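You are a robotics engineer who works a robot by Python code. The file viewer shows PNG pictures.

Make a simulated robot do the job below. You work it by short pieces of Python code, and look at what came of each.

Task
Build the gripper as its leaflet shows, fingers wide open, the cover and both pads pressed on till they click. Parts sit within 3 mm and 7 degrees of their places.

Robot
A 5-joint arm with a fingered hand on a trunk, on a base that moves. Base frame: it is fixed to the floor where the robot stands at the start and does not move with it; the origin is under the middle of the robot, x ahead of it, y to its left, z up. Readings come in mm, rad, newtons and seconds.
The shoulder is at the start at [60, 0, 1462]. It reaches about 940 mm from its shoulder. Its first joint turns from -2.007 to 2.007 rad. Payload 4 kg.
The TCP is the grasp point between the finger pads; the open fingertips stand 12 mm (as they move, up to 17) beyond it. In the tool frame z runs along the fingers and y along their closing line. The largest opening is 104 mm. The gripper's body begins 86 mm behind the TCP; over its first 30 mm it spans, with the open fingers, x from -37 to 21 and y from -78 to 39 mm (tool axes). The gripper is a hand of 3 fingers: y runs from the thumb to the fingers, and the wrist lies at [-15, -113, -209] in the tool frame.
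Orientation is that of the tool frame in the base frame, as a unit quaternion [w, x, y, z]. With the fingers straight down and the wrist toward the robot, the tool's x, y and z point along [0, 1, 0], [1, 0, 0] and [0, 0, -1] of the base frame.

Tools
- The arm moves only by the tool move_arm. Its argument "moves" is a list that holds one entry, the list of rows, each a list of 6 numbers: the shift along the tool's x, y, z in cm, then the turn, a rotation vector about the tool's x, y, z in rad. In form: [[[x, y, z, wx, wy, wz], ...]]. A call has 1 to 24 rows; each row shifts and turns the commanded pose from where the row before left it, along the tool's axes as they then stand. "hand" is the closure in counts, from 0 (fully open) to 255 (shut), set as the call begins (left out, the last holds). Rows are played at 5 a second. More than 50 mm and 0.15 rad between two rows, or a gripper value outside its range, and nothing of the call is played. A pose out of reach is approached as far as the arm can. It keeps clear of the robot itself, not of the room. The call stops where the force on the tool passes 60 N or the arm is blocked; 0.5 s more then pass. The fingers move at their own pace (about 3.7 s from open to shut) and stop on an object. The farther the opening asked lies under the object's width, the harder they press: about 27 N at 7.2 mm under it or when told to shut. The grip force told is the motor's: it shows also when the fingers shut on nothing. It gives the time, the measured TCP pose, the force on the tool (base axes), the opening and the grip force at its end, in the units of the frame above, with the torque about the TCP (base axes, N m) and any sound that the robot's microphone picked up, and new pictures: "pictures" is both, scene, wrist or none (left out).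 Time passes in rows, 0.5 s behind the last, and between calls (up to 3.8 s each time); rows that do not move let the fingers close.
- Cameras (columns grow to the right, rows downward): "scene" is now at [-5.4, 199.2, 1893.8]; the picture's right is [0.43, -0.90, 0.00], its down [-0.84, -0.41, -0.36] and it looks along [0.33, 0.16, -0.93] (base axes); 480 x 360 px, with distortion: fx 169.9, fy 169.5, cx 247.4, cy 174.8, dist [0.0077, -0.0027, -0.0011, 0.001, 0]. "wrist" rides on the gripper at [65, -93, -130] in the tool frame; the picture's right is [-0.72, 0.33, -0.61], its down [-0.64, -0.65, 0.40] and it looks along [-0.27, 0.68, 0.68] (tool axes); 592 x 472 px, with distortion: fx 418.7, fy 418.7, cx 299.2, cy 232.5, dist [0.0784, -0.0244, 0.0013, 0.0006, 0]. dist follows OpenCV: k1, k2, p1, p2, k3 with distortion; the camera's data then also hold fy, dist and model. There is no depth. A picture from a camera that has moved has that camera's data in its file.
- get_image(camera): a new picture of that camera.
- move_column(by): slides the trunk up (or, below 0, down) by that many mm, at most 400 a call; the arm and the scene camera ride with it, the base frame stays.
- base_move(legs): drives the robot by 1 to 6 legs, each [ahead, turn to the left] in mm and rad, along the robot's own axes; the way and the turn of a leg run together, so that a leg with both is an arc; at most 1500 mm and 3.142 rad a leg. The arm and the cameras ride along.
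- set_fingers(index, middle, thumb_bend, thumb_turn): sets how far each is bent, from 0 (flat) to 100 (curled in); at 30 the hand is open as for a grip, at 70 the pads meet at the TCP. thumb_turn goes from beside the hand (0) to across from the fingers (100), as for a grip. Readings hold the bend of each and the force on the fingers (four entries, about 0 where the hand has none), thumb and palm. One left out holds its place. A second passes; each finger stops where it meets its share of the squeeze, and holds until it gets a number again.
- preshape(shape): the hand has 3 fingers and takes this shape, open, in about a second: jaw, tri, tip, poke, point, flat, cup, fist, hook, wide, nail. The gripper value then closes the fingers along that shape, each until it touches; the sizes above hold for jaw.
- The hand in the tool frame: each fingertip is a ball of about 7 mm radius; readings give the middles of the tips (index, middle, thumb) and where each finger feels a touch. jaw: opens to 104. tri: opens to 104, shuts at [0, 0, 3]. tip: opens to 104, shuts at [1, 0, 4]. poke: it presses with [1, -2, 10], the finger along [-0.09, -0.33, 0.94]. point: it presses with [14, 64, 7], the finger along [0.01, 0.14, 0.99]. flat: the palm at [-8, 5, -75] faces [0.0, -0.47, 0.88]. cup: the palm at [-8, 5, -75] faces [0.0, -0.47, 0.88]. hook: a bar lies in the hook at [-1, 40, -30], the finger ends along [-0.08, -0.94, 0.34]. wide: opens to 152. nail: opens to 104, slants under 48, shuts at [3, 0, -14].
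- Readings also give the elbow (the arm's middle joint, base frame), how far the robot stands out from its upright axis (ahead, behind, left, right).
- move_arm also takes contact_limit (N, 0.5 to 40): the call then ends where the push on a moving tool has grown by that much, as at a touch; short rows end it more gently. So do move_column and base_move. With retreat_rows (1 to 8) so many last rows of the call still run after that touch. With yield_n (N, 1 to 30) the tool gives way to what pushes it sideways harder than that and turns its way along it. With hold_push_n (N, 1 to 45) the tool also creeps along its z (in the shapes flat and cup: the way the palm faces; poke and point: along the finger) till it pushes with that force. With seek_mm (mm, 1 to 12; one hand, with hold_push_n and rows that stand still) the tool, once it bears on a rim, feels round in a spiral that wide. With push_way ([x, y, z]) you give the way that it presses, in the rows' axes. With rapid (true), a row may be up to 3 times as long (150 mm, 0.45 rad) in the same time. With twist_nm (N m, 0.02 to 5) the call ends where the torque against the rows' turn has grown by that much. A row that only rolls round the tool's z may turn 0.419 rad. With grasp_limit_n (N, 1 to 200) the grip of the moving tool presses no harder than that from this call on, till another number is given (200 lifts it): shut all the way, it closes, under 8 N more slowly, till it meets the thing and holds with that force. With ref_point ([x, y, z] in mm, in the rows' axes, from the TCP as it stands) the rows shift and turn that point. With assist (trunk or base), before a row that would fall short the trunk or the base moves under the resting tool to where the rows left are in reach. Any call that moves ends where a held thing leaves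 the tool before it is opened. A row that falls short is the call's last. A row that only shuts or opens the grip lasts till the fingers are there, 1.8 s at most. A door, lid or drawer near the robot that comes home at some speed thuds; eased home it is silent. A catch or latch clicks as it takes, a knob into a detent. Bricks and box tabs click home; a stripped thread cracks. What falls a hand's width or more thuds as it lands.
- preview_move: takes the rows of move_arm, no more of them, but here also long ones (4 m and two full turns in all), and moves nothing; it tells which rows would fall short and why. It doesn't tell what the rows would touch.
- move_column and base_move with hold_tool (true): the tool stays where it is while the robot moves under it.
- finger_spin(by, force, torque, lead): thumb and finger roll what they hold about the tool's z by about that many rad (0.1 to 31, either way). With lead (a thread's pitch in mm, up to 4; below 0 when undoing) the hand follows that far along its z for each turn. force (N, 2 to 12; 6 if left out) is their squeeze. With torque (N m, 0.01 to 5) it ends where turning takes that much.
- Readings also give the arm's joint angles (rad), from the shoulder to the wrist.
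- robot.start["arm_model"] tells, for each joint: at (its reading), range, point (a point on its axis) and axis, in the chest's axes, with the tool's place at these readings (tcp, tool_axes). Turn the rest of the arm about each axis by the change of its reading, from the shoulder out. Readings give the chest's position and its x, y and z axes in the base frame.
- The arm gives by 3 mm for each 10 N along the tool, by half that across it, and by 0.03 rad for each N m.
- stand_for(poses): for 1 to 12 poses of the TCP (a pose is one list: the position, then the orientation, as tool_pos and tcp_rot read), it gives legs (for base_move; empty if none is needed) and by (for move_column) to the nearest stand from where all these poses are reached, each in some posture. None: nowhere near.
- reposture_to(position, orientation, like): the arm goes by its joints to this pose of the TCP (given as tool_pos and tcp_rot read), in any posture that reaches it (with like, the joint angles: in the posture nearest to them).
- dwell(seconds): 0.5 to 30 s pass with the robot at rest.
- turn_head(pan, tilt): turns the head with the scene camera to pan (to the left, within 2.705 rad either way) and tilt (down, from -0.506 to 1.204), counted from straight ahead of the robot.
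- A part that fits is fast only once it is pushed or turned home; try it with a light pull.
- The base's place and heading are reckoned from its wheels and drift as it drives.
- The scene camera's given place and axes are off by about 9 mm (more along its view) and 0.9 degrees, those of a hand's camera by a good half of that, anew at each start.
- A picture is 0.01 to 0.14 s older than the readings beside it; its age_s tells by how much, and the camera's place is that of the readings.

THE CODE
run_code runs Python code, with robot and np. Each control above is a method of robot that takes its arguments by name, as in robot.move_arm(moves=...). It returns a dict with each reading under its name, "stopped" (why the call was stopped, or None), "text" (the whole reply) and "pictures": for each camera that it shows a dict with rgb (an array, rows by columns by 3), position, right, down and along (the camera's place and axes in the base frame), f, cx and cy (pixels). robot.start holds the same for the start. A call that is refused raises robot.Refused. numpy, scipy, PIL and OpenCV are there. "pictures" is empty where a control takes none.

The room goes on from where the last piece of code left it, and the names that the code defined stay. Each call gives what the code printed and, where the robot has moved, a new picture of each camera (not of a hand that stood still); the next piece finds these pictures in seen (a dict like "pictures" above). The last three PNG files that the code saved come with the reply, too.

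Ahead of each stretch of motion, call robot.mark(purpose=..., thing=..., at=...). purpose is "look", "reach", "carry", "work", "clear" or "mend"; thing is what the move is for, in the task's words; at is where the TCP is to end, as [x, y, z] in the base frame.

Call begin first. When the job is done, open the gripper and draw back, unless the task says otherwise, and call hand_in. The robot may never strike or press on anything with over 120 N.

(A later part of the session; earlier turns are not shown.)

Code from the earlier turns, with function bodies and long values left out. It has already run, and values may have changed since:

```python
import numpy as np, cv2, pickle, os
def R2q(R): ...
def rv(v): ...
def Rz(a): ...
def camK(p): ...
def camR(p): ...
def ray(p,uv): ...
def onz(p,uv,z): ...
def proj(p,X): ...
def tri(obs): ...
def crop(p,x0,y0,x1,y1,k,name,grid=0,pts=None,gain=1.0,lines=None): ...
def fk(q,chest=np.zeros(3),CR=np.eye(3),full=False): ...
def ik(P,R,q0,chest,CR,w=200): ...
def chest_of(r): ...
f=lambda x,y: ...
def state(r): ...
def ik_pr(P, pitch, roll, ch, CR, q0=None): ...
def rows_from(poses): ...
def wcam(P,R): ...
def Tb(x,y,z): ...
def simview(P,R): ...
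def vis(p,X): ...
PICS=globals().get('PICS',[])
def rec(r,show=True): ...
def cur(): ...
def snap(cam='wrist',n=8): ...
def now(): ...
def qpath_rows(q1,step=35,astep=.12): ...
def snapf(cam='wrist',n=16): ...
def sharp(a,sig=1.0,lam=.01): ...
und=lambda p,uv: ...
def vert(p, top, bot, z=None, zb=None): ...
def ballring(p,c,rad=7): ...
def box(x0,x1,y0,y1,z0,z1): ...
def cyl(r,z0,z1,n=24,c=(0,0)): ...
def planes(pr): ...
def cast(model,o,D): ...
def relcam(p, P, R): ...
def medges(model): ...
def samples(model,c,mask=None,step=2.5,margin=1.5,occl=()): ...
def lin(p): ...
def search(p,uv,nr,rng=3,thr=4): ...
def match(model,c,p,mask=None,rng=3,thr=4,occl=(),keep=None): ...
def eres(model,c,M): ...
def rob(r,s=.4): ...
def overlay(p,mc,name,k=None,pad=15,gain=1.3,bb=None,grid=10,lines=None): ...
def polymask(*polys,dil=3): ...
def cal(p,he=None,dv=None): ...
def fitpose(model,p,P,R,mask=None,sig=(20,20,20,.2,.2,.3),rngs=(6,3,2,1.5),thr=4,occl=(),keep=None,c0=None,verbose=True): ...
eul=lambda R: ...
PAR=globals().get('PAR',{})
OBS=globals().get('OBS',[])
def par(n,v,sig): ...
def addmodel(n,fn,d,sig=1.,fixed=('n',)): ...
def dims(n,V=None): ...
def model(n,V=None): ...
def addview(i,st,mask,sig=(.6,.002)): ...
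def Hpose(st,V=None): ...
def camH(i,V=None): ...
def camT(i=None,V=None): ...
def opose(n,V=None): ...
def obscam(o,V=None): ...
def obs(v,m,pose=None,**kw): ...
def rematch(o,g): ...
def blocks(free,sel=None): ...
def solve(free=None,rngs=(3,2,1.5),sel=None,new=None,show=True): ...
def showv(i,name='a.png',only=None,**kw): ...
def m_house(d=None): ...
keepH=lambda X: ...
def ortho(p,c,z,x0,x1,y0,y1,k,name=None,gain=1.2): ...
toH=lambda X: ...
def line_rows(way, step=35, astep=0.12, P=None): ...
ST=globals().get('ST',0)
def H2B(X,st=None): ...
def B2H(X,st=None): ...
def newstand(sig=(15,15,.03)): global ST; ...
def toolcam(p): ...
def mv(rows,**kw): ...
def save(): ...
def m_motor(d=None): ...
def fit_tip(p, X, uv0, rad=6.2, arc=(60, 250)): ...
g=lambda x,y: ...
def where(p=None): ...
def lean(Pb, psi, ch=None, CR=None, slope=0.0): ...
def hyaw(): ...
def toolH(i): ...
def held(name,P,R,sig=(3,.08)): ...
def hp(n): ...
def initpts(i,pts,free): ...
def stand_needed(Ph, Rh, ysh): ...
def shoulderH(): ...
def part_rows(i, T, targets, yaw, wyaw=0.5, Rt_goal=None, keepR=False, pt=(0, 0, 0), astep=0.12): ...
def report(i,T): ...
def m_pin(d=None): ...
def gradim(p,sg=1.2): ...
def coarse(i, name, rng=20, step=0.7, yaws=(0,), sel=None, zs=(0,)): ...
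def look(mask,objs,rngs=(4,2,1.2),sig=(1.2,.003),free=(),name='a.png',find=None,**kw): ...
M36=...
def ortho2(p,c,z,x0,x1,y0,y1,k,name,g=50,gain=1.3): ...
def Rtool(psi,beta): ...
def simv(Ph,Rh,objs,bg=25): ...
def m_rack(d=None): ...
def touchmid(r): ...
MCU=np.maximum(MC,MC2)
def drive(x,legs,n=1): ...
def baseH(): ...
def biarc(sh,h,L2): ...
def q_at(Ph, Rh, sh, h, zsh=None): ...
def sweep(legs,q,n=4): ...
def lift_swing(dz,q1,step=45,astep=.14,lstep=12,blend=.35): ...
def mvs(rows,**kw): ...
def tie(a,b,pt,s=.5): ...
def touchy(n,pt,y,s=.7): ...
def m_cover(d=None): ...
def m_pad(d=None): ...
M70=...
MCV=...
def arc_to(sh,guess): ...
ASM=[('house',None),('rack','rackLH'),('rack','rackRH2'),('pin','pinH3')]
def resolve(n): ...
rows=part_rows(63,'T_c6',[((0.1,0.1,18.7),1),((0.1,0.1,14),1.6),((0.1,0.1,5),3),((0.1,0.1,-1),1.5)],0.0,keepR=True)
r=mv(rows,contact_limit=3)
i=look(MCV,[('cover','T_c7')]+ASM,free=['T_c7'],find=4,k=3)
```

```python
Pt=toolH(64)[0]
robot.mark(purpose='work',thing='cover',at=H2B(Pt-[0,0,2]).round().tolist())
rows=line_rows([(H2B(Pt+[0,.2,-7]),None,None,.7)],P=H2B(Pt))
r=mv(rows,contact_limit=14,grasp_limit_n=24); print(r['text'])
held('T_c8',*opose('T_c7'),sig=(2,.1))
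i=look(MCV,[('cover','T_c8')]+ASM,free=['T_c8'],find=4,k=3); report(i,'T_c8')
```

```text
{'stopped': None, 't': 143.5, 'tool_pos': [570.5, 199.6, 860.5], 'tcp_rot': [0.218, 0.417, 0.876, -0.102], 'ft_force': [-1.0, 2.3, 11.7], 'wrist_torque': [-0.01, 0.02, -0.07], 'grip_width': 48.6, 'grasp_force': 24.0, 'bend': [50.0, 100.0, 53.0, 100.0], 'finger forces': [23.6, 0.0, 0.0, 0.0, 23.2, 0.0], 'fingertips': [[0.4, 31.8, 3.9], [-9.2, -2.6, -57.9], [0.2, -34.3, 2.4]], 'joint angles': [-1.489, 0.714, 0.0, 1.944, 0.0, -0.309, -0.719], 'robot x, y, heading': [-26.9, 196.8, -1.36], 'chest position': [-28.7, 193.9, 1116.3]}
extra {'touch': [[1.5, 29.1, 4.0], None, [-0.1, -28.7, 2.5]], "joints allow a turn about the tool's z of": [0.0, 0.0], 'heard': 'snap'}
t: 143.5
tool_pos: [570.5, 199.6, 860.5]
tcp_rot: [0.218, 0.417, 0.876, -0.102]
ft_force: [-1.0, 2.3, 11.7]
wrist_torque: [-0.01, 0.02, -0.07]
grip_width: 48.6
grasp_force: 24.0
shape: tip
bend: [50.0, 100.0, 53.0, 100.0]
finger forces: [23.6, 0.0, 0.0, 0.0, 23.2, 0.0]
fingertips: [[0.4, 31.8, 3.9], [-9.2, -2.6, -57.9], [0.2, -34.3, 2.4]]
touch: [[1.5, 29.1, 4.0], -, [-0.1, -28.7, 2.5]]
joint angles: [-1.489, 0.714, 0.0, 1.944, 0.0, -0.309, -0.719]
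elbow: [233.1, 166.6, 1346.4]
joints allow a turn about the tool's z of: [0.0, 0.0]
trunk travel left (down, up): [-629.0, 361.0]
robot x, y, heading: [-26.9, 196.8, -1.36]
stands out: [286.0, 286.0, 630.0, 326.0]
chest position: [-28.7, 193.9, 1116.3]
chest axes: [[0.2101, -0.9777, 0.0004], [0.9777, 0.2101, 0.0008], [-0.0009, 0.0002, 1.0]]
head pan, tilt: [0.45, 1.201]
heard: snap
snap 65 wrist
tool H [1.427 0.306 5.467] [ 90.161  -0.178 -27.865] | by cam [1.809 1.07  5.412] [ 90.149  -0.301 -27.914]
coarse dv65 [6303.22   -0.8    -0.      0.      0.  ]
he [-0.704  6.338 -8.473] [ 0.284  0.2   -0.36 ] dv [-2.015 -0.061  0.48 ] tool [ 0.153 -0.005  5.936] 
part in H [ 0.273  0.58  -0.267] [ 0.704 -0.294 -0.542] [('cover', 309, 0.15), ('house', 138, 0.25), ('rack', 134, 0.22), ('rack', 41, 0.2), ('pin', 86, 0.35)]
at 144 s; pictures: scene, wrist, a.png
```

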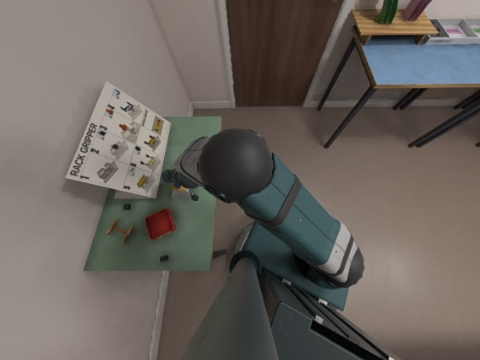

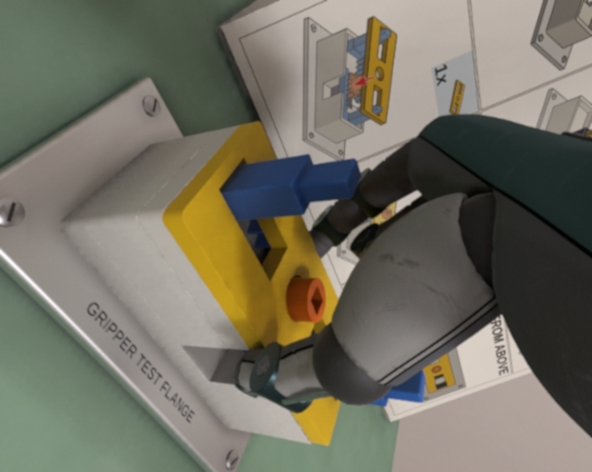

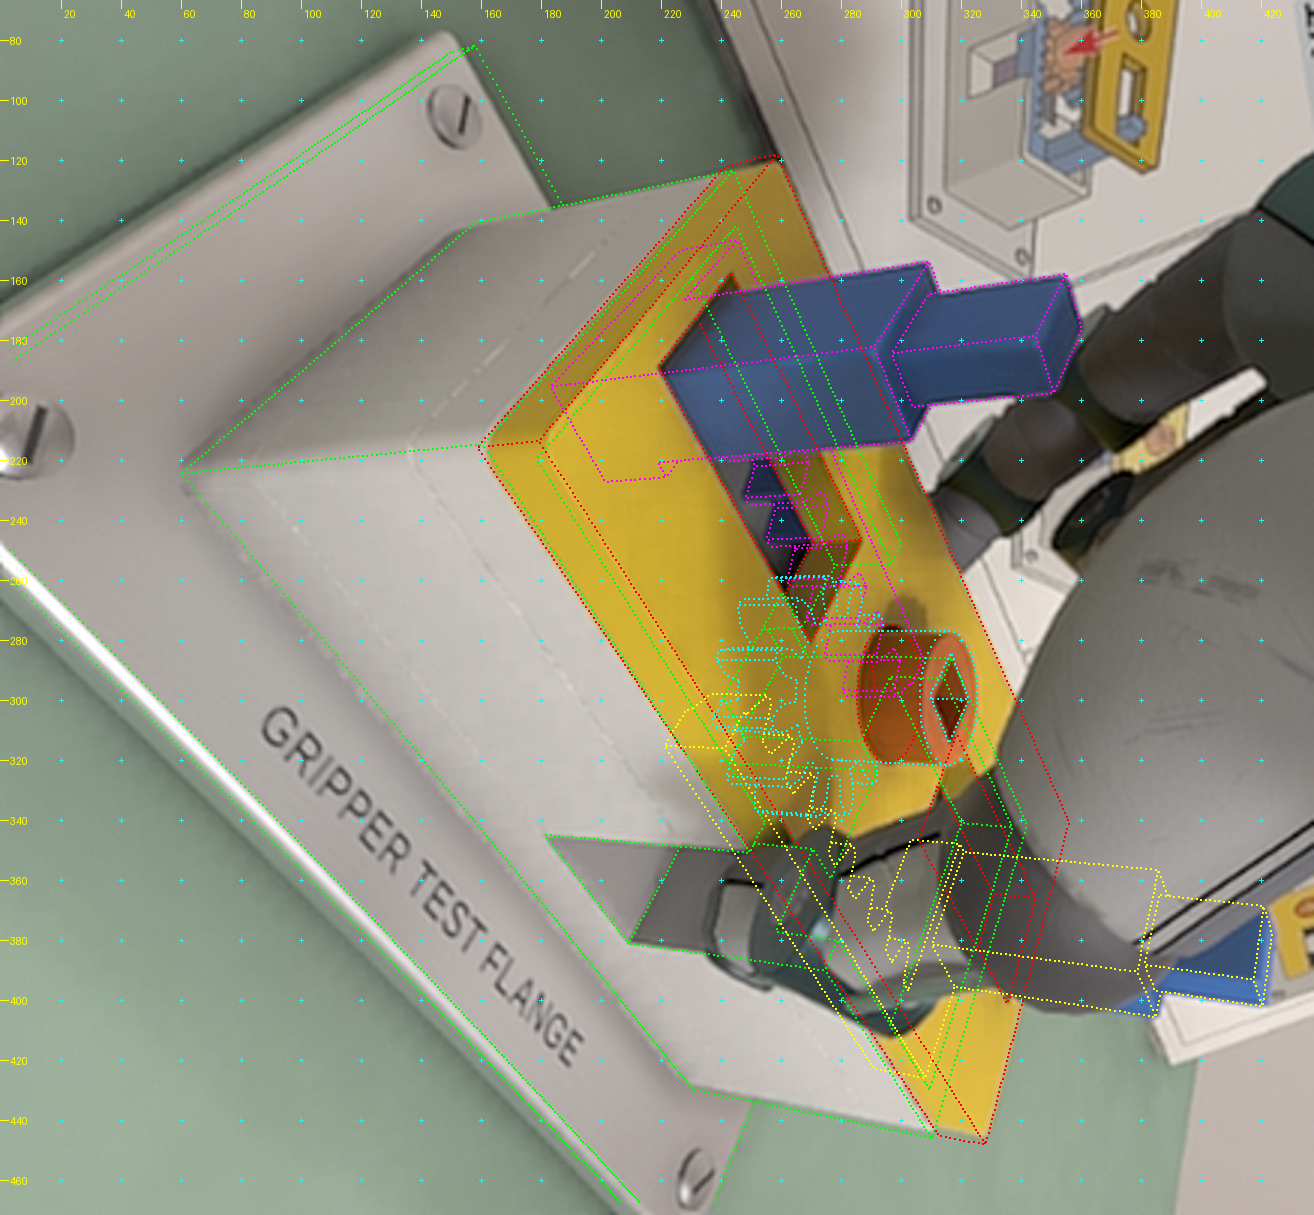

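```python
def cmd_offset():
    P,R,q,ch,CR=now(); pv=robot.preview_move(moves=[[[0]*6]]); k=[x for x in pv if x.startswith('fingertips')][0]
    return (np.array(pv[k])-(P+np.array(cur()['fingertips'])@R.T)).mean(0)
off=cmd_offset(); print(off); assert -7<off[2]<-3
P=now()[0]
r=mv(line_rows([(P+[0,0,6.4],None,None,1.3)])+[[0]*6]*3)
held('T_c9',*opose('T_c8'),sig=(2,.1))
i=look(MCV,[('cover','T_c9')]+ASM,free=['T_c9'],find=4,k=2); report(i,'T_c9')
```

```text
[ 0.333  0.235 -5.374]
{'stopped': None, 't': 145.2, 'tool_pos': [571.0, 199.5, 860.2], 'tcp_rot': [0.218, 0.416, 0.877, -0.102], 'ft_force': [2.3, -0.7, 1.5], 'wrist_torque': [0.01, -0.02, 0.06], 'grip_width': 48.0, 'grasp_force': 23.8, 'bend': [50.0, 100.0, 55.0, 100.0], 'finger forces': [24.7, 0.1, 0.0, 0.0, 23.4, 0.0], 'fingertips': [[0.4, 33.3, 4.2], [-9.2, -2.6, -57.9], [0.8, -34.4, 3.6]], 'joint angles': [-1.491, 0.707, 0.0, 1.948, 0.0, -0.304, -0.719], 'robot x, y, heading': [-26.9, 196.7, -1.36], 'chest position': [-26.9, 192.0, 1115.8]}
extra {'mean force': [2.13, -0.18, 1.39], 'touch': [[1.2, 28.9, 3.9], None, [0.3, -29.5, 3.1]], "joints allow a turn about the tool's z of": [0.0, 0.0]}
snap 66 wrist
tool H [1.82  0.631 5.167] [ 90.309  -0.141 -27.852] | by cam [1.362 0.302 7.359] [ 90.354  -0.077 -27.872]
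coarse dv66 [6363.98   -1.6    -0.      0.      0.  ]
he [-0.704  6.338 -8.473] [ 0.284  0.2   -0.36 ] dv [-1.302 -0.003 -0.374] tool [ 0.324 -0.347  7.123] 
part in H [ 0.416  0.742 -0.337] [ 0.648 -0.394 -0.121] [('cover', 358, 0.16), ('house', 145, 0.29), ('rack', 148, 0.21), ('rack', 32, 0.34), ('pin', 87, 0.32)]
at 145 s; pictures: scene, wrist, a.png
```

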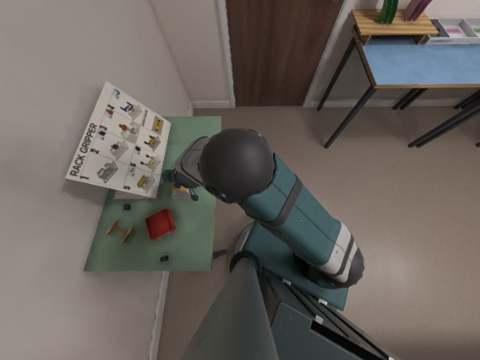

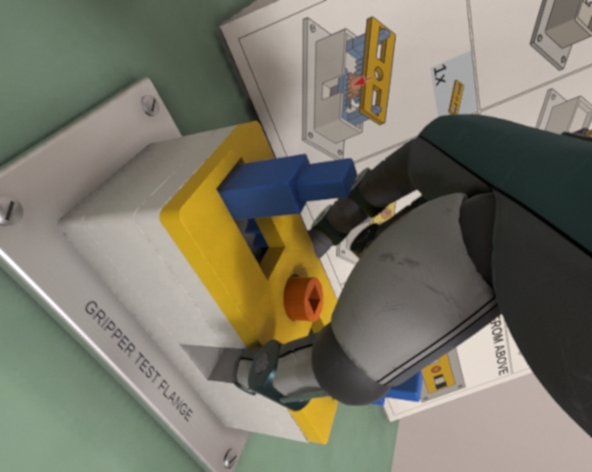

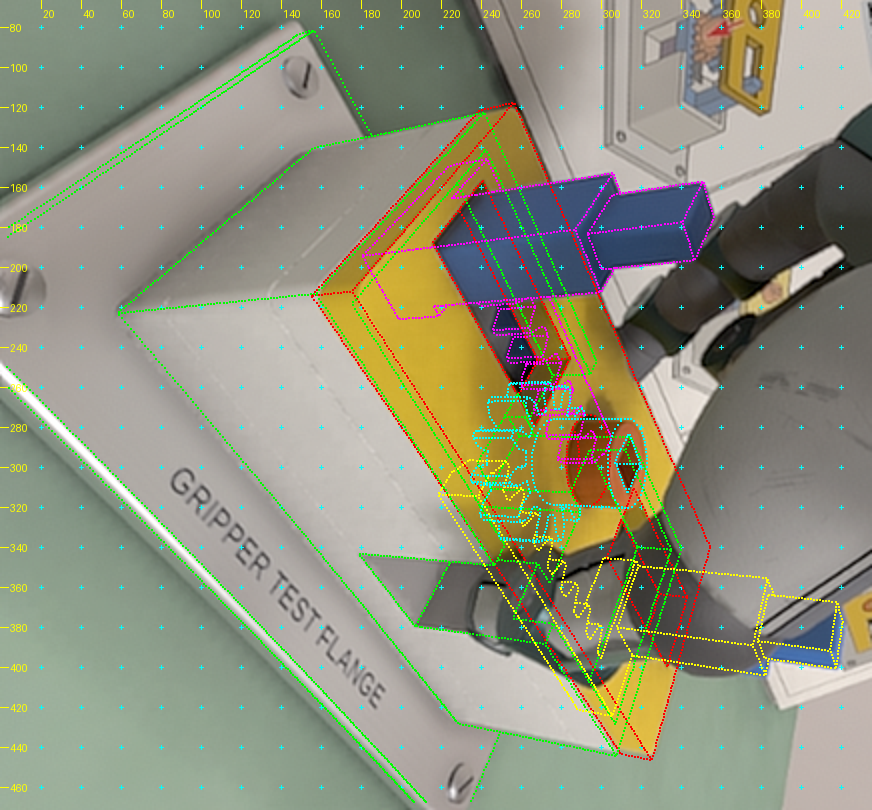

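```python
P=now()[0]
r=mv(line_rows([(P+[0,0,3],None,None,.75)])+[[0]*6]*3,contact_limit=6); print(cmd_offset())
held('T_c10',*opose('T_c9'),sig=(2,.1))
i=look(MCV,[('cover','T_c10')]+ASM,free=['T_c10'],find=4,k=2); report(i,'T_c10')
```

```text
{'stopped': "stopped in row 6: the force on the tool changed by as much as was asked; the commanded pose now lies on the row's line, as far along as the tool got", 't': 147.0, 'tool_pos': [571.0, 199.6, 860.6], 'tcp_rot': [0.217, 0.416, 0.877, -0.102], 'ft_force': [3.8, -1.7, -1.9], 'wrist_torque': [-0.02, 0.01, 0.08], 'grip_width': 47.7, 'grasp_force': 23.7, 'bend': [50.0, 100.0, 55.0, 100.0], 'finger forces': [24.2, 0.0, 0.0, 0.1, 22.9, 0.0], 'fingertips': [[0.4, 33.3, 4.2], [-9.2, -2.6, -57.9], [0.8, -34.4, 3.6]], 'joint angles': [-1.491, 0.705, 0.0, 1.948, 0.0, -0.298, -0.721], 'robot x, y, heading': [-26.9, 196.7, -1.36], 'chest position': [-26.5, 191.9, 1115.9]}
extra {'mean force': [3.5, -1.56, -4.81], 'touch': [[1.8, 29.0, 3.2], None, [0.8, -28.9, 3.4]], "joints allow a turn about the tool's z of": [0.0, 0.0], 'stopped in row 6': "the force on the tool changed by as much as was asked; the commanded pose now lies on the row's line, as far along as the tool got"}
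[-0.263  0.004  2.715]
snap 67 wrist
tool H [1.742 0.694 5.567] [ 90.297  -0.094 -27.751] | by cam [ 2.167 -0.86   5.923] [ 90.43    0.028 -27.743]
coarse dv67 [5954.79    0.8     1.6     0.      0.  ]
he [-0.704  6.338 -8.473] [ 0.284  0.2   -0.36 ] dv [-0.858  1.537  1.55 ] tool [ 0.239 -0.291  7.534] 
part in H [ 0.406  0.706 -0.348] [ 0.648 -0.301 -0.284] [('cover', 378, 0.16), ('house', 144, 0.28), ('rack', 147, 0.21), ('rack', 34, 0.36), ('pin', 86, 0.36)]
at 147 s; pictures: scene, wrist, a.png
```

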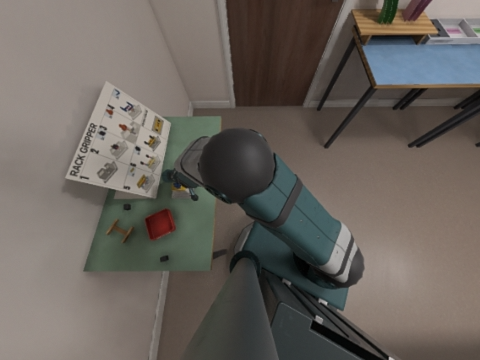

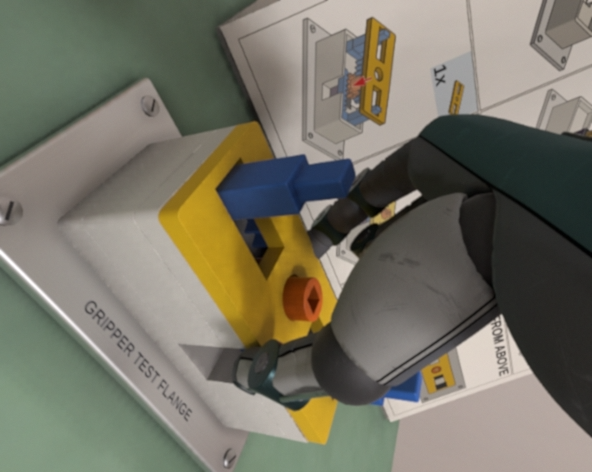

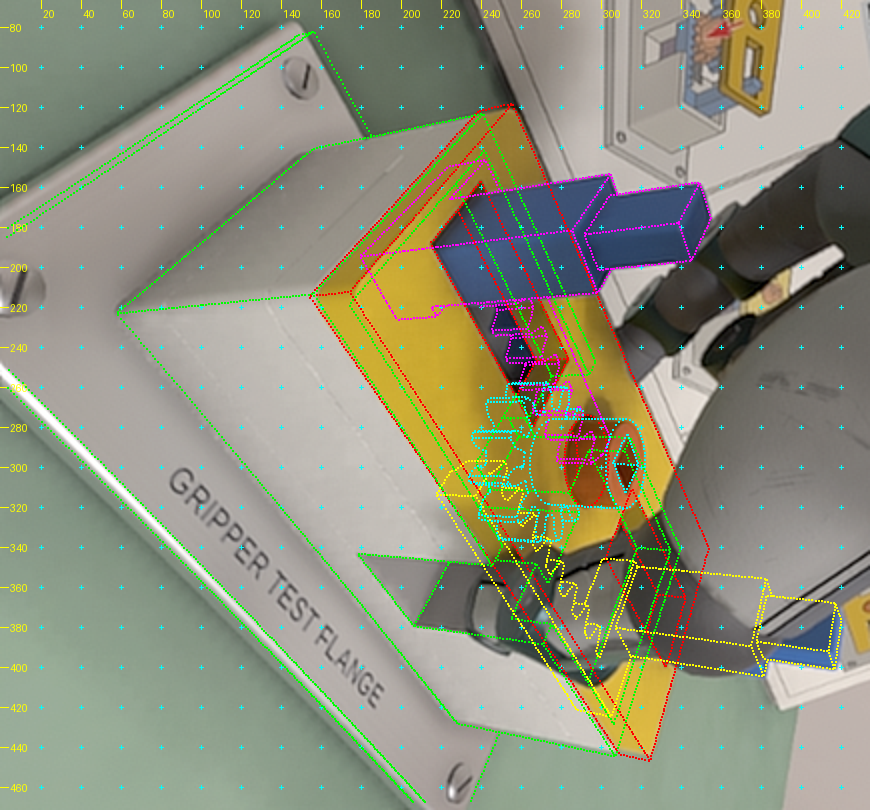

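```python
Pc=toolH(67)[0]
robot.mark(purpose='clear',thing='cover',at=H2B([-12,0,75]).round().tolist())
rows=[[0]*6]*3+line_rows([(H2B(Pc+[0,0,30]),None,None,11),(H2B([-12,0,75]),None,None,19)],P=H2B(Pc))
r=mv(rows,hand=70)
par('coverH',[0.2,0.4,0,0],np.array([1,1,1,.02])); par('rackLH2',PAR['rackLH'],np.array([1,.5,.3,.02])); par('rackRH3',PAR['rackRH2'],np.array([1,.5,.3,.02])); par('pinH4',PAR['pinH3'],np.array([.5,.5,.3,.07]))
ASM=[('house',None),('cover','coverH'),('rack','rackLH2'),('rack','rackRH3'),('pin','pinH4')]
i=look(M70,ASM,free=['coverH','rackLH2','rackRH3','pinH4'],find=4,k=3,name='b.png'); print([(n,PAR[n][:3],np.degrees(PAR[n][3]).round(1)) for _,n in ASM[1:]])
m=PAR['padB0']; zt=PAR['zt'][0]; print(m,np.degrees(m[2])); G_=np.array([m[0],m[1],zt+14])
pit,ro,q,ok=lean(H2B(G_),hyaw()+m[2]+np.pi); print(q,ok)
robot.mark(purpose='reach',thing='pad',at=H2B(G_).round().tolist())
rows=line_rows([(H2B([-115,35,80]),None,None,30),(H2B([-150,100,62]),pit,ro,28),(H2B([-143,200,18]),pit,ro,28),(H2B(G_+[-4,-2,30]),pit,ro,17)],P=H2B(toolH(i)[0]))
r=mv(rows,hand=160)
i=look(M36,[('pad','padB0')],find=8,k=9,gain=2); print(PAR['dv%d'%i]); save()
```

```text
{'stopped': None, 't': 149.9, 'tool_pos': [562.8, 209.6, 930.2], 'tcp_rot': [0.218, 0.408, 0.881, -0.101], 'ft_force': [0.8, -0.4, 0.1], 'wrist_torque': [0.02, -0.01, 0.02], 'grip_width': 75.8, 'grasp_force': 0.0, 'bend': [40.0, 93.0, 42.0, 99.0], 'finger forces': [0.1, 0.1, 0.0, 0.0, 0.0, 0.1], 'fingertips': [[0.0, 44.6, 4.6], [-9.6, -3.1, -47.4], [0.4, -45.9, 2.9]], 'joint angles': [-1.51, 0.534, 0.0, 1.984, 0.0, -0.164, -0.719], 'robot x, y, heading': [-26.9, 196.7, -1.36], 'chest position': [-26.9, 192.1, 1115.8]}
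extra {"joints allow a turn about the tool's z of": [0.0, 0.0]}
snap 68 wrist
tool H [-11.19    0.609  75.167] [ 91.328   0.004 -27.799] | by cam [-10.428   1.014  75.455] [ 91.338   0.076 -27.844]
coarse dv68 [11231.91    -0.8      0.8      0.       0.  ]
[('coverH', array([0.184, 0.366, 0.295]), np.float64(0.5)), ('rackLH2', array([-54.66 ,   0.655, -10.226]), np.float64(-0.8)), ('rackRH3', array([ 56.116,   0.357, -10.003]), np.float64(179.9)), ('pinH4', array([  0.704,   0.124, -10.072]), np.float64(-4.2))]
[-128.316  234.663   -1.336] -76.54171270949475
[-1.8    1.171  1.1    0.127 -0.609] True
{'stopped': None, 't': 153.1, 'tool_pos': [668.8, 448.8, 843.0], 'tcp_rot': [0.186, 0.315, 0.928, -0.065], 'ft_force': [-0.4, -0.2, 0.0], 'wrist_torque': [0.04, 0.01, -0.01], 'grip_width': 39.1, 'grasp_force': 0.0, 'bend': [55.0, 93.0, 56.0, 100.0], 'finger forces': [0.1, 0.1, 0.0, 0.1, 0.0, 0.0], 'fingertips': [[-0.1, 25.4, 4.1], [-9.6, -3.1, -47.4], [0.0, -28.0, 3.2]], 'joint angles': [-1.801, 1.108, 0.0, 1.14, 0.0, 0.152, -0.609], 'robot x, y, heading': [-26.9, 196.8, -1.36], 'chest position': [-27.1, 192.1, 1115.9]}
extra {"joints allow a turn about the tool's z of": [0.0, 0.0]}
snap 69 wrist
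tool H [-130.489  233.462  -12.033] [103.489   0.198 -22.735] | by cam [-131.075  232.117  -12.839] [103.553   0.153 -22.59 ]
coarse dv69 [526.99   1.6    0.8    0.     0.  ]
[ 0.594  0.241  0.68   0.    -0.001 -0.   ]
at 153 s; pictures: scene, wrist, b.png, a.png
```

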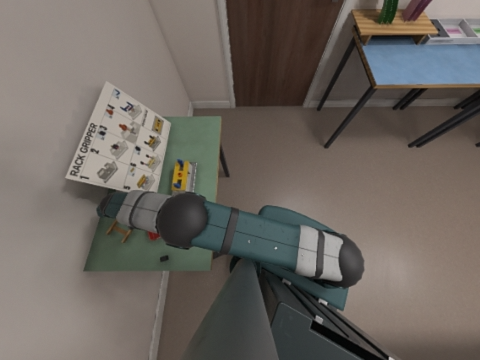

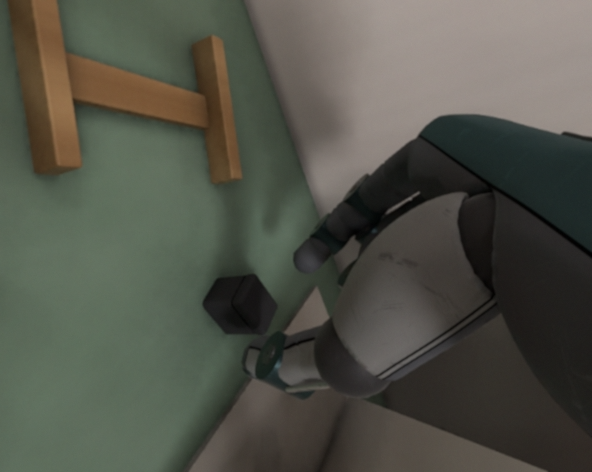

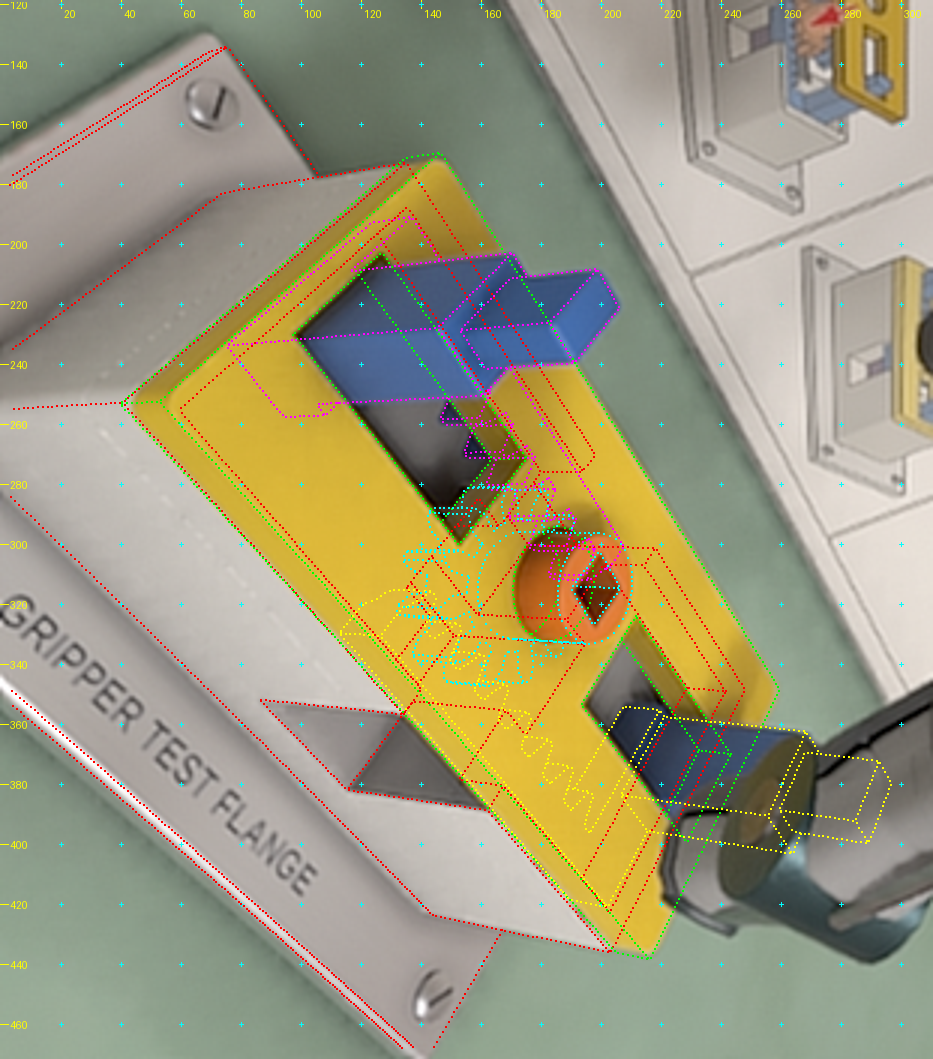

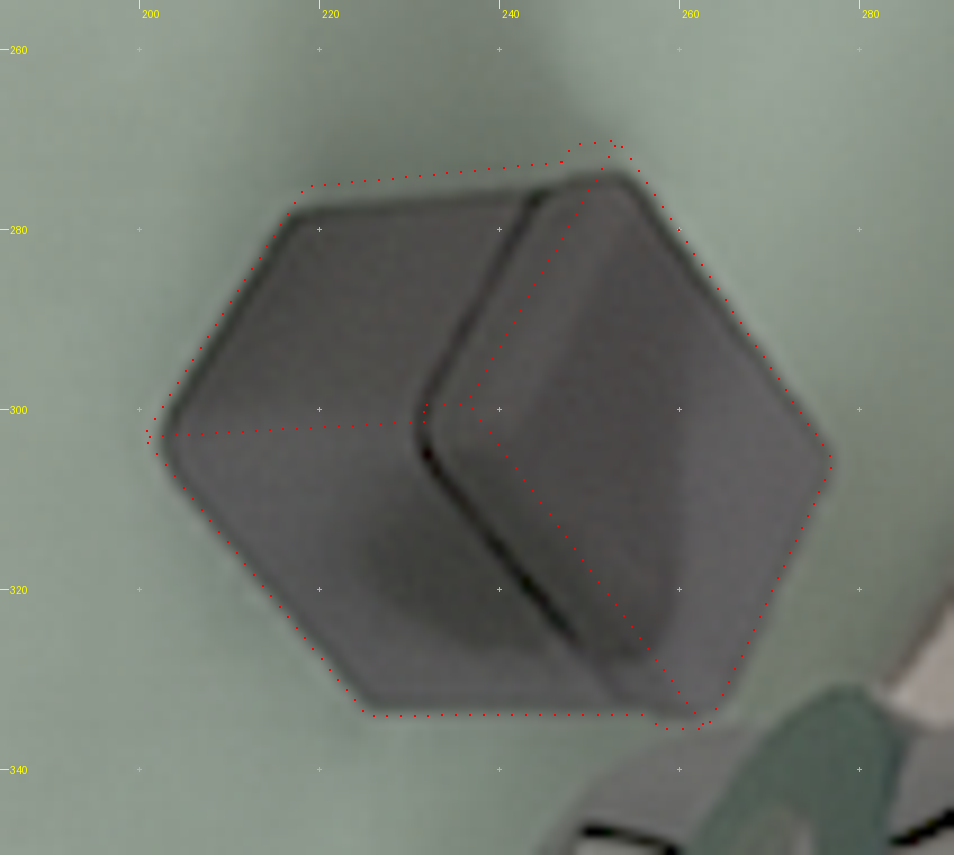

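```python
def rrect(a,b,r,z0,z1,n=4):
    P=[]
    for k,(sx,sy) in enumerate(((1,1),(-1,1),(-1,-1),(1,-1))):
        t=np.radians(90*k+np.linspace(0,90,n+1)); P.append(np.c_[sx*(a-r)+r*np.cos(t),sy*(b-r)+r*np.sin(t)])
    return (np.vstack(P),z0,z1)
def m_pad(d):
    a,b,H,e,h2,r,c=[d[k] for k in 'a b H e h2 r c'.split()]
    return [rrect(a,b,r,0,H-h2),rrect(a+e,b+e,r+e,H-h2,H-c)]
addmodel('pad',m_pad,dict(a=8.4,b=11.1,H=22,e=.3,h2=3.7,r=2,c=.5),np.array([.7,.7,1,.2,.5,.6]),fixed=('c',))
PO=[o for o in OBS if o['m']=='pad']
for o in PO: o.pop('M',None); o['thr']=3
solve(['d_pad','padA0','padB0','dv69'],rngs=(3,2,1.2),sel=PO)
showv(69,'a.png',k=9,gain=2); showv(51,'b.png',k=9,gain=2,bb=(5,195,100,275))
Pt,Rt=toolH(69); print(Pt)
```

```text
d_pad {'a': 8.66, 'b': 11.68, 'H': 22.14, 'e': 0.26, 'h2': 3.84, 'r': 2.17, 'c': 0.5}
padA0 [-334.118   35.468] 18.07 +- [0.06 0.09] 0.56
padB0 [-128.118  234.853] -74.88 +- [0.12 0.21] 0.79
dv69 [0.951 0.581 0.171] [ 0.04 -0.04  0.03] +- [0.68 0.56 0.65] [0.16 0.15 0.16]
[(42, 'pad', 68, 0.22), (43, 'pad', 82, 0.2), (43, 'pad', 60, 0.13), (53, 'pad', 59, 0.12), (51, 'pad', 108, 0.11), (51, 'pad', 41, 0.15), (60, 'pad', 53, 0.1), (69, 'pad', 71, 0.07)]
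[-130.997  233.365  -12.542]
at 153 s; pictures: a.png, b.png
```

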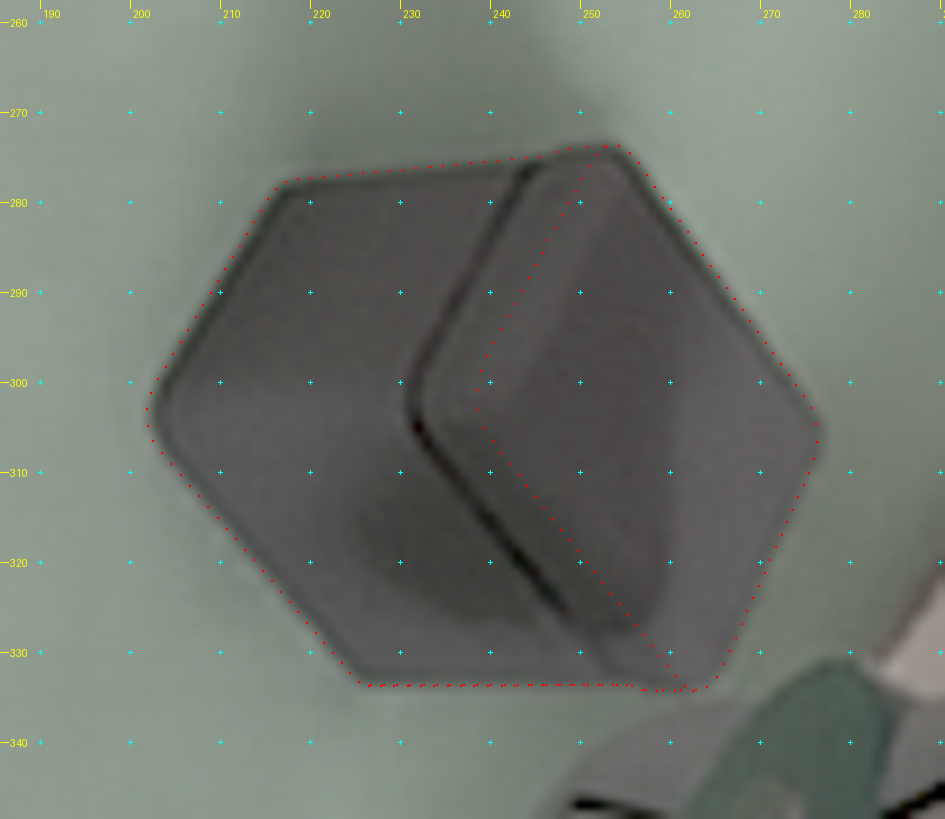

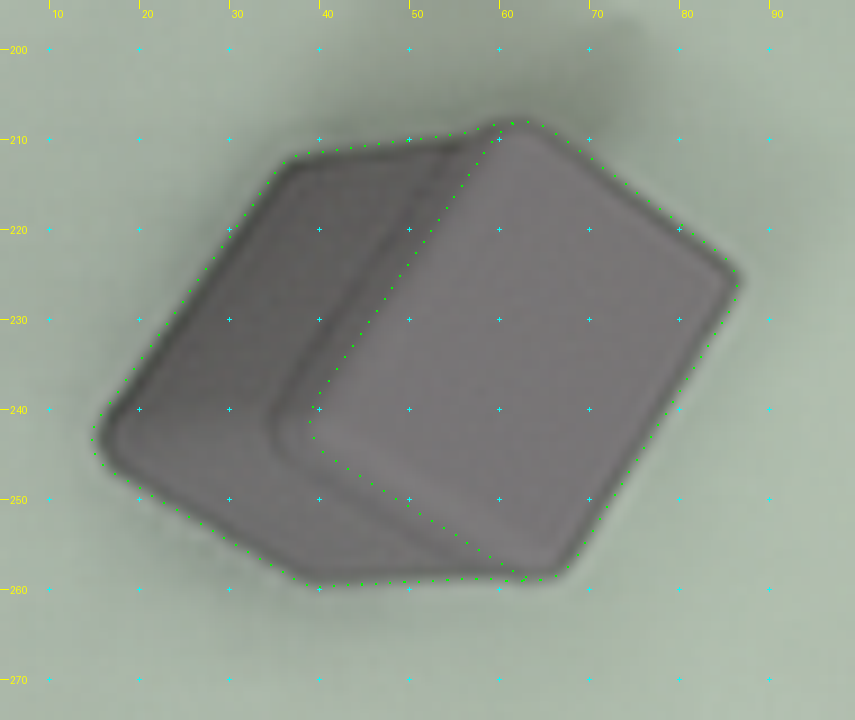

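```python
m=PAR['padB0']; G_=np.array([m[0],m[1],zt+11.8])-3*Rt[:,2]+1.0*Rt[:,1]
pit,ro,q,ok=lean(H2B(G_),hyaw()+m[2]+np.pi); print(q,ok)
r=mv(line_rows([(H2B(G_+[0,0,16]),pit,ro,8),(H2B(G_),pit,ro,6)],P=H2B(Pt)))
i=look(M36,[('pad','padB0')],find=5,k=8,gain=2); Pt,Rt=toolH(i); Po,Ro=opose('padB0'); tp=(Pt+np.array(cur()['fingertips'])@Rt.T-Po)@Ro; mid=(tp[0]+tp[2])/2; print(PAR['dv%d'%i],'tips in pad',tp,len(OBS[-1]['M']['I']))
if np.abs(mid-[0,0,11]).max()<2.2 and len(OBS[-1]['M']['I'])>45:
    r=mv([[0]*6]*3,hand=255,grasp_limit_n=16)
    P_=Rt.T@(Po-Pt); P_[1]=touchmid(r)[1]; held('T_b',P_,Rt.T@Ro,sig=(1,.04)); touchy('T_b',(0,0,11),touchmid(r)[1])
    p=snapf(); i=len(PICS)-1; addview(i,ST,MCU); obs(i,'pad','T_b'); solve(['T_b'],rngs=(4,2,1.2)); showv(i,'b.png',k=8,gain=2); report(i,'T_b')
```

```text
[-1.804  1.168  1.112  0.106 -0.644] True
{'stopped': None, 't': 154.4, 'tool_pos': [672.1, 448.2, 814.0], 'tcp_rot': [0.2, 0.303, 0.929, -0.066], 'ft_force': [0.3, 0.3, 0.6], 'wrist_torque': [-0.01, -0.02, -0.03], 'grip_width': 39.1, 'grasp_force': 0.2, 'bend': [55.0, 93.0, 56.0, 100.0], 'finger forces': [0.0, 0.0, 0.0, 0.0, 0.0, 0.0], 'fingertips': [[-0.1, 25.4, 4.1], [-9.6, -3.1, -47.4], [0.0, -28.0, 3.2]], 'joint angles': [-1.799, 1.168, 0.0, 1.117, 0.0, 0.103, -0.644], 'robot x, y, heading': [-26.9, 196.7, -1.36], 'chest position': [-27.0, 192.1, 1115.9]}
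extra {"joints allow a turn about the tool's z of": [0.0, 0.0]}
snap 70 wrist
tool H [-127.947  235.65   -41.033] [104.882   0.082 -24.326] | by cam [-128.263  233.736  -40.88 ] [104.941   0.031 -24.268]
coarse dv70 [393.93   0.6    0.6    0.     0.  ]
[ 1.042  0.823 -0.321  0.001 -0.     0.001] tips in pad [[-25.754   1.688   9.605]
 [  2.718 -10.878  60.46 ]
 [ 27.645   1.086  10.379]] 44
at 154 s; pictures: scene, wrist, a.png
```

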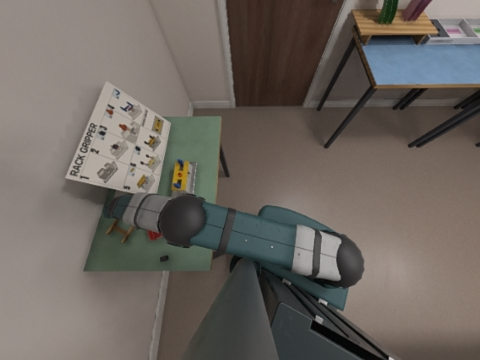

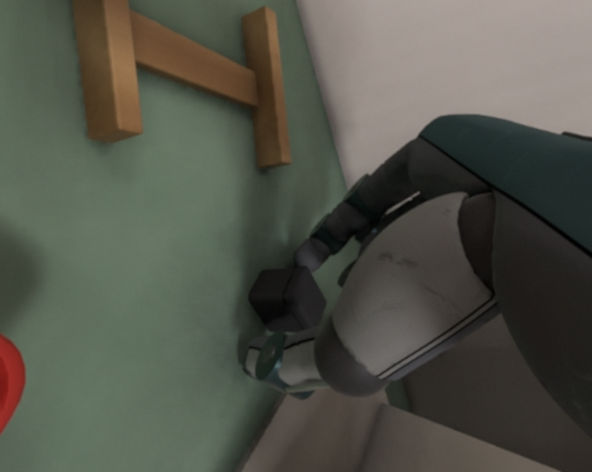

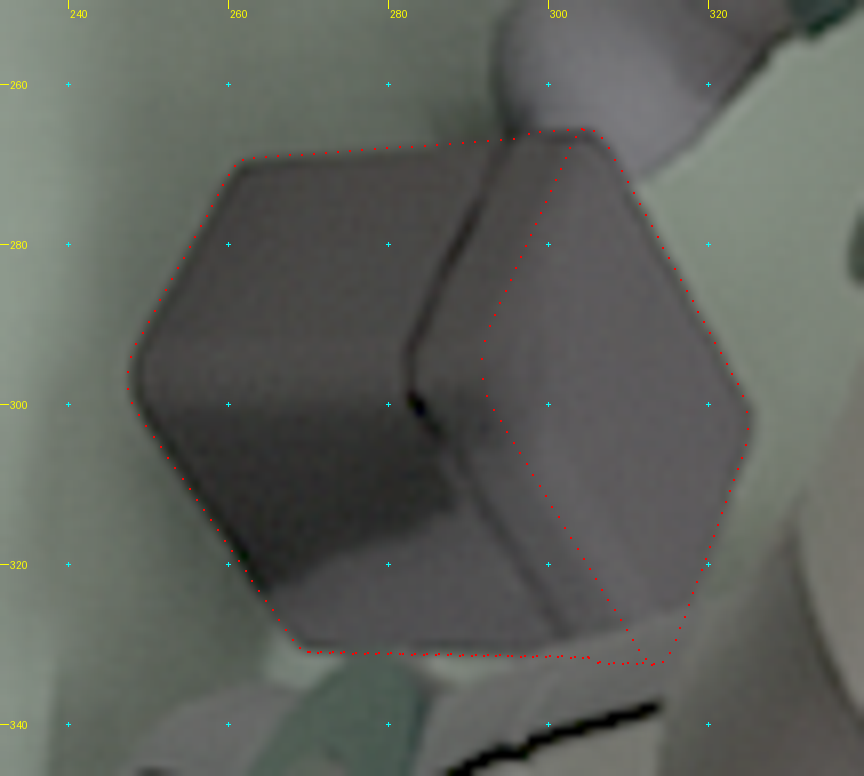

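```python
r=mv([[0]*6]*3,hand=255,grasp_limit_n=16)
P_=Rt.T@(Po-Pt); P_[1]=touchmid(r)[1]; held('T_b',P_,Rt.T@Ro,sig=(1,.04)); touchy('T_b',(0,0,11),touchmid(r)[1]); print(P_)
p=snapf(); i=len(PICS)-1; addview(i,ST,MCU); obs(i,'pad','T_b'); solve(['T_b'],rngs=(4,2,1.2)); showv(i,'b.png',k=9,gain=2); report(i,'T_b')
```

```text
{'stopped': None, 't': 156.7, 'tool_pos': [672.3, 448.4, 814.1], 'tcp_rot': [0.2, 0.303, 0.929, -0.066], 'ft_force': [-1.3, 0.4, 0.0], 'wrist_torque': [0.05, 0.02, 0.01], 'grip_width': 16.7, 'grasp_force': 15.9, 'bend': [65.0, 97.0, 65.0, 100.0], 'finger forces': [14.5, 0.0, 0.0, 0.1, 14.4, 0.0], 'fingertips': [[-0.4, 13.7, 2.9], [-8.5, -2.5, -54.0], [-0.1, -13.2, 2.6]], 'joint angles': [-1.799, 1.168, 0.0, 1.115, 0.0, 0.103, -0.644], 'robot x, y, heading': [-26.9, 196.7, -1.36], 'chest position': [-27.0, 192.2, 1115.8]}
extra {'mean force': [-0.05, 0.19, 0.01], 'touch': [[-0.3, 9.9, 2.3], None, [0.0, -8.1, 1.6]], "joints allow a turn about the tool's z of": [0.0, 0.0]}
[ 5.321  0.9   12.19 ]
snap 71 wrist
T_b [ 5.695  0.771 11.689] [ 0.34 -0.23 -0.23] +- [0.28 0.47 0.5 ] [1.27 1.11 1.42]
[(71, 'pad', 49, 0.2)]
he [-0.704  6.338 -8.473] [ 0.284  0.2   -0.36 ] dv [0. 0. 0.] tool [-128.208  233.987  -40.732] 
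part in H [-128.779  234.63   -53.73 ] [-74.838  -0.42    0.255] [('pad', 49, 0.2)]
at 157 s; pictures: scene, wrist, b.png
```

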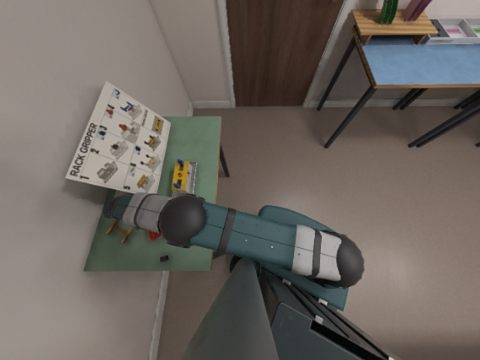

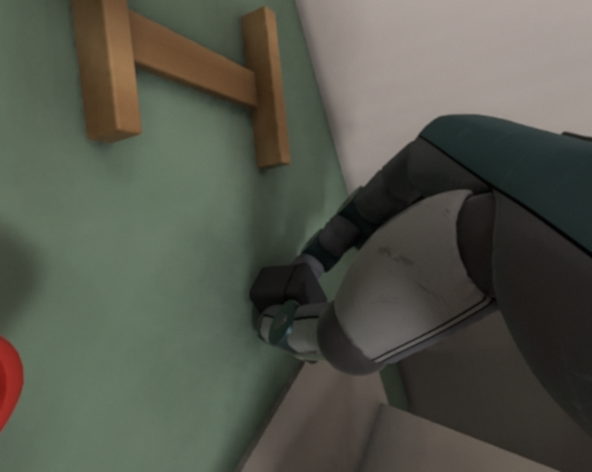

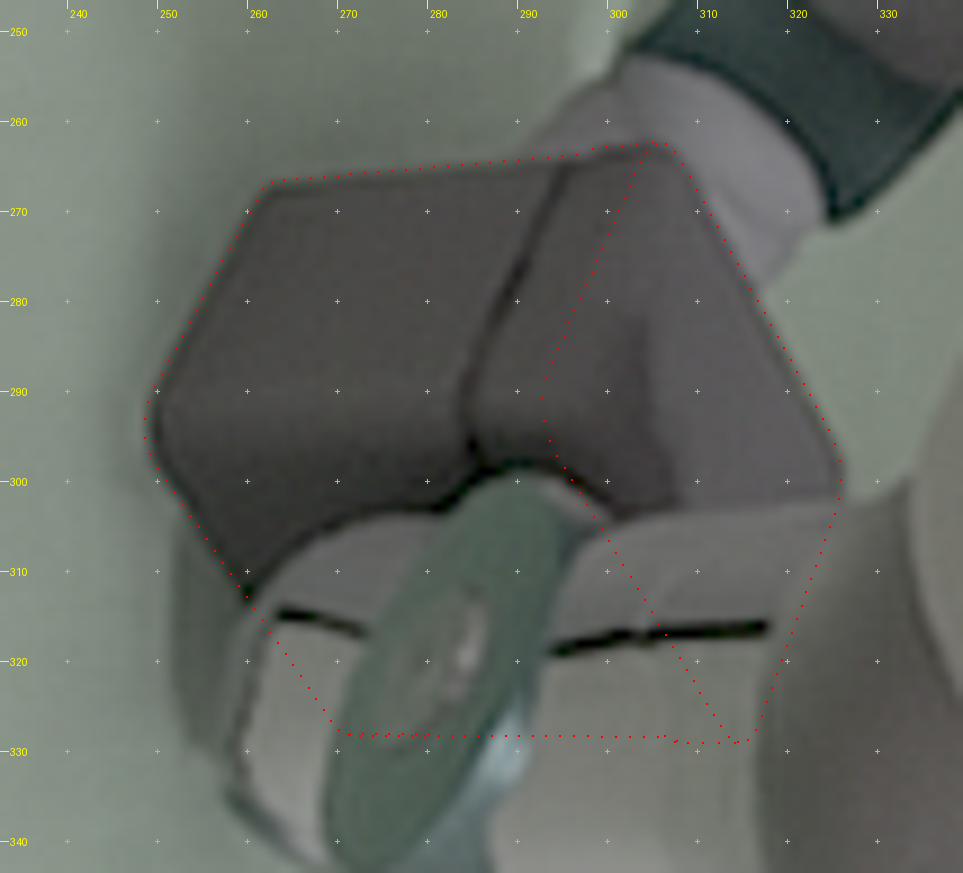

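```python
Po,Ro=opose('T_b'); Rg=Ro.T; Pg=np.array([55.7,0.5,40])-Rg@Po
need=stand_needed(Pg,Rg,-345); print(need); h=np.radians(52); q_at(Pg,Rg,need[0],h)
Pt=toolH(70)[0]
rows=line_rows([(H2B(Pt+[-2,0,24]),None,None,12),(H2B([-146,190,35]),None,None,26),(H2B([-158,90,95]),None,None,32),(H2B([-160,0,105]),None,None,30)],P=H2B(Pt))
legs=biarc(need[0],h,420); sweep(legs,line_rows.q)
```

```text
(array([ 678.327, -345.   ]), np.float64(151.60341706916302), np.float64(576.4144716425443), np.float64(249.3851181727506))
q [-1.738  0.867  1.413  0.102 -0.632] err [ 0.  0. -0.] [-0.  0.  0.]
legs [[672.5, 0.5716], [420.0, 0.8054]] miss [ 0. -0.]
base [-369. -469.] -27.0 tcp [-158.   -1.  105.]
base [-214. -534.] -19.0 tcp [-72. -41. 105.]
base [ -51. -576.] -11.0 tcp [ 19. -68. 105.]
base [ 116. -595.] -2.0 tcp [113. -82. 105.]
base [ 284. -590.] 6.0 tcp [208. -82. 105.]
base [ 386. -569.] 17.0 tcp [211. -87. 105.]
base [ 483. -528.] 29.0 tcp [214. -90. 105.]
base [ 569. -468.] 40.0 tcp [218. -93. 105.]
base [ 641. -392.] 52.0 tcp [223. -95. 105.]
at 157 s; pictures: none, as the robot has not moved
```

```python
robot.mark(purpose='carry',thing='pad',at=H2B(Pg).round().tolist())
r=mv(rows); assert not r['stopped'] and r['grasp_force']>8
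legs=biarc([668,-345],np.radians(55),420)
r=rec(robot.base_move(legs=legs)); newstand((25,25,.03))
p=snapf(); i=len(PICS)-1; where(p); crop(p,100,100,400,400,4,'a.png',grid=20,gain=1.3); print(shoulderH())
```

```text
{'stopped': None, 't': 160.1, 'tool_pos': [467.0, 321.3, 959.8], 'tcp_rot': [0.199, 0.325, 0.922, -0.07], 'ft_force': [-0.5, -0.9, -0.2], 'wrist_torque': [0.01, 0.03, -0.05], 'grip_width': 16.7, 'grasp_force': 16.1, 'bend': [65.0, 100.0, 65.0, 100.0], 'finger forces': [14.4, 0.1, 0.0, 0.0, 14.3, 0.0], 'fingertips': [[-0.4, 13.7, 2.9], [-8.7, -2.9, -58.6], [-0.1, -13.2, 2.6]], 'joint angles': [-1.751, 0.333, 0.0, 2.187, 0.0, -0.136, -0.646], 'robot x, y, heading': [-26.9, 196.8, -1.36], 'chest position': [-27.0, 192.1, 1115.8]}
extra {'touch': [[0.2, 9.3, 3.6], None, [-0.3, -7.9, 2.1]], "joints allow a turn about the tool's z of": [0.0, 0.0]}
legs [[670.2, 0.551], [420.0, 0.8783]] miss [-0. -0.]
pic 72 scene
{'stopped': None, 't': 166.5, 'tool_pos': [591.1, -23.9, 961.3], 'tcp_rot': [0.197, -0.35, 0.913, 0.074], 'ft_force': [-0.7, 0.9, 0.0], 'wrist_torque': [0.01, -0.01, -0.03], 'grip_width': 17.0, 'grasp_force': 16.2, 'bend': [65.0, 100.0, 65.0, 100.0], 'finger forces': [13.8, 0.0, 0.0, 0.0, 13.9, 0.0], 'fingertips': [[-0.4, 13.7, 2.9], [-7.8, -2.4, -59.6], [-0.1, -13.2, 2.6]], 'joint angles': [-1.751, 0.335, 0.0, 2.185, 0.0, -0.134, -0.648], 'robot x, y, heading': [636.0, -533.7, 0.054], 'chest position': [640.7, -532.8, 1116.2]}
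extra {'touch': [[0.4, 10.2, 3.1], None, [-0.6, -8.1, 1.7]]}
snap 73 wrist
tool H [ 188.144 -124.247  106.267] [-177.058    0.159  -24.291] | by cam [ 187.534 -124.014  105.79 ] [-176.935    0.208  -24.398]
(array([ 650.149, -357.139,  261.167]), np.float64(54.121847810212174))
at 167 s; pictures: scene, wrist, a.png
```

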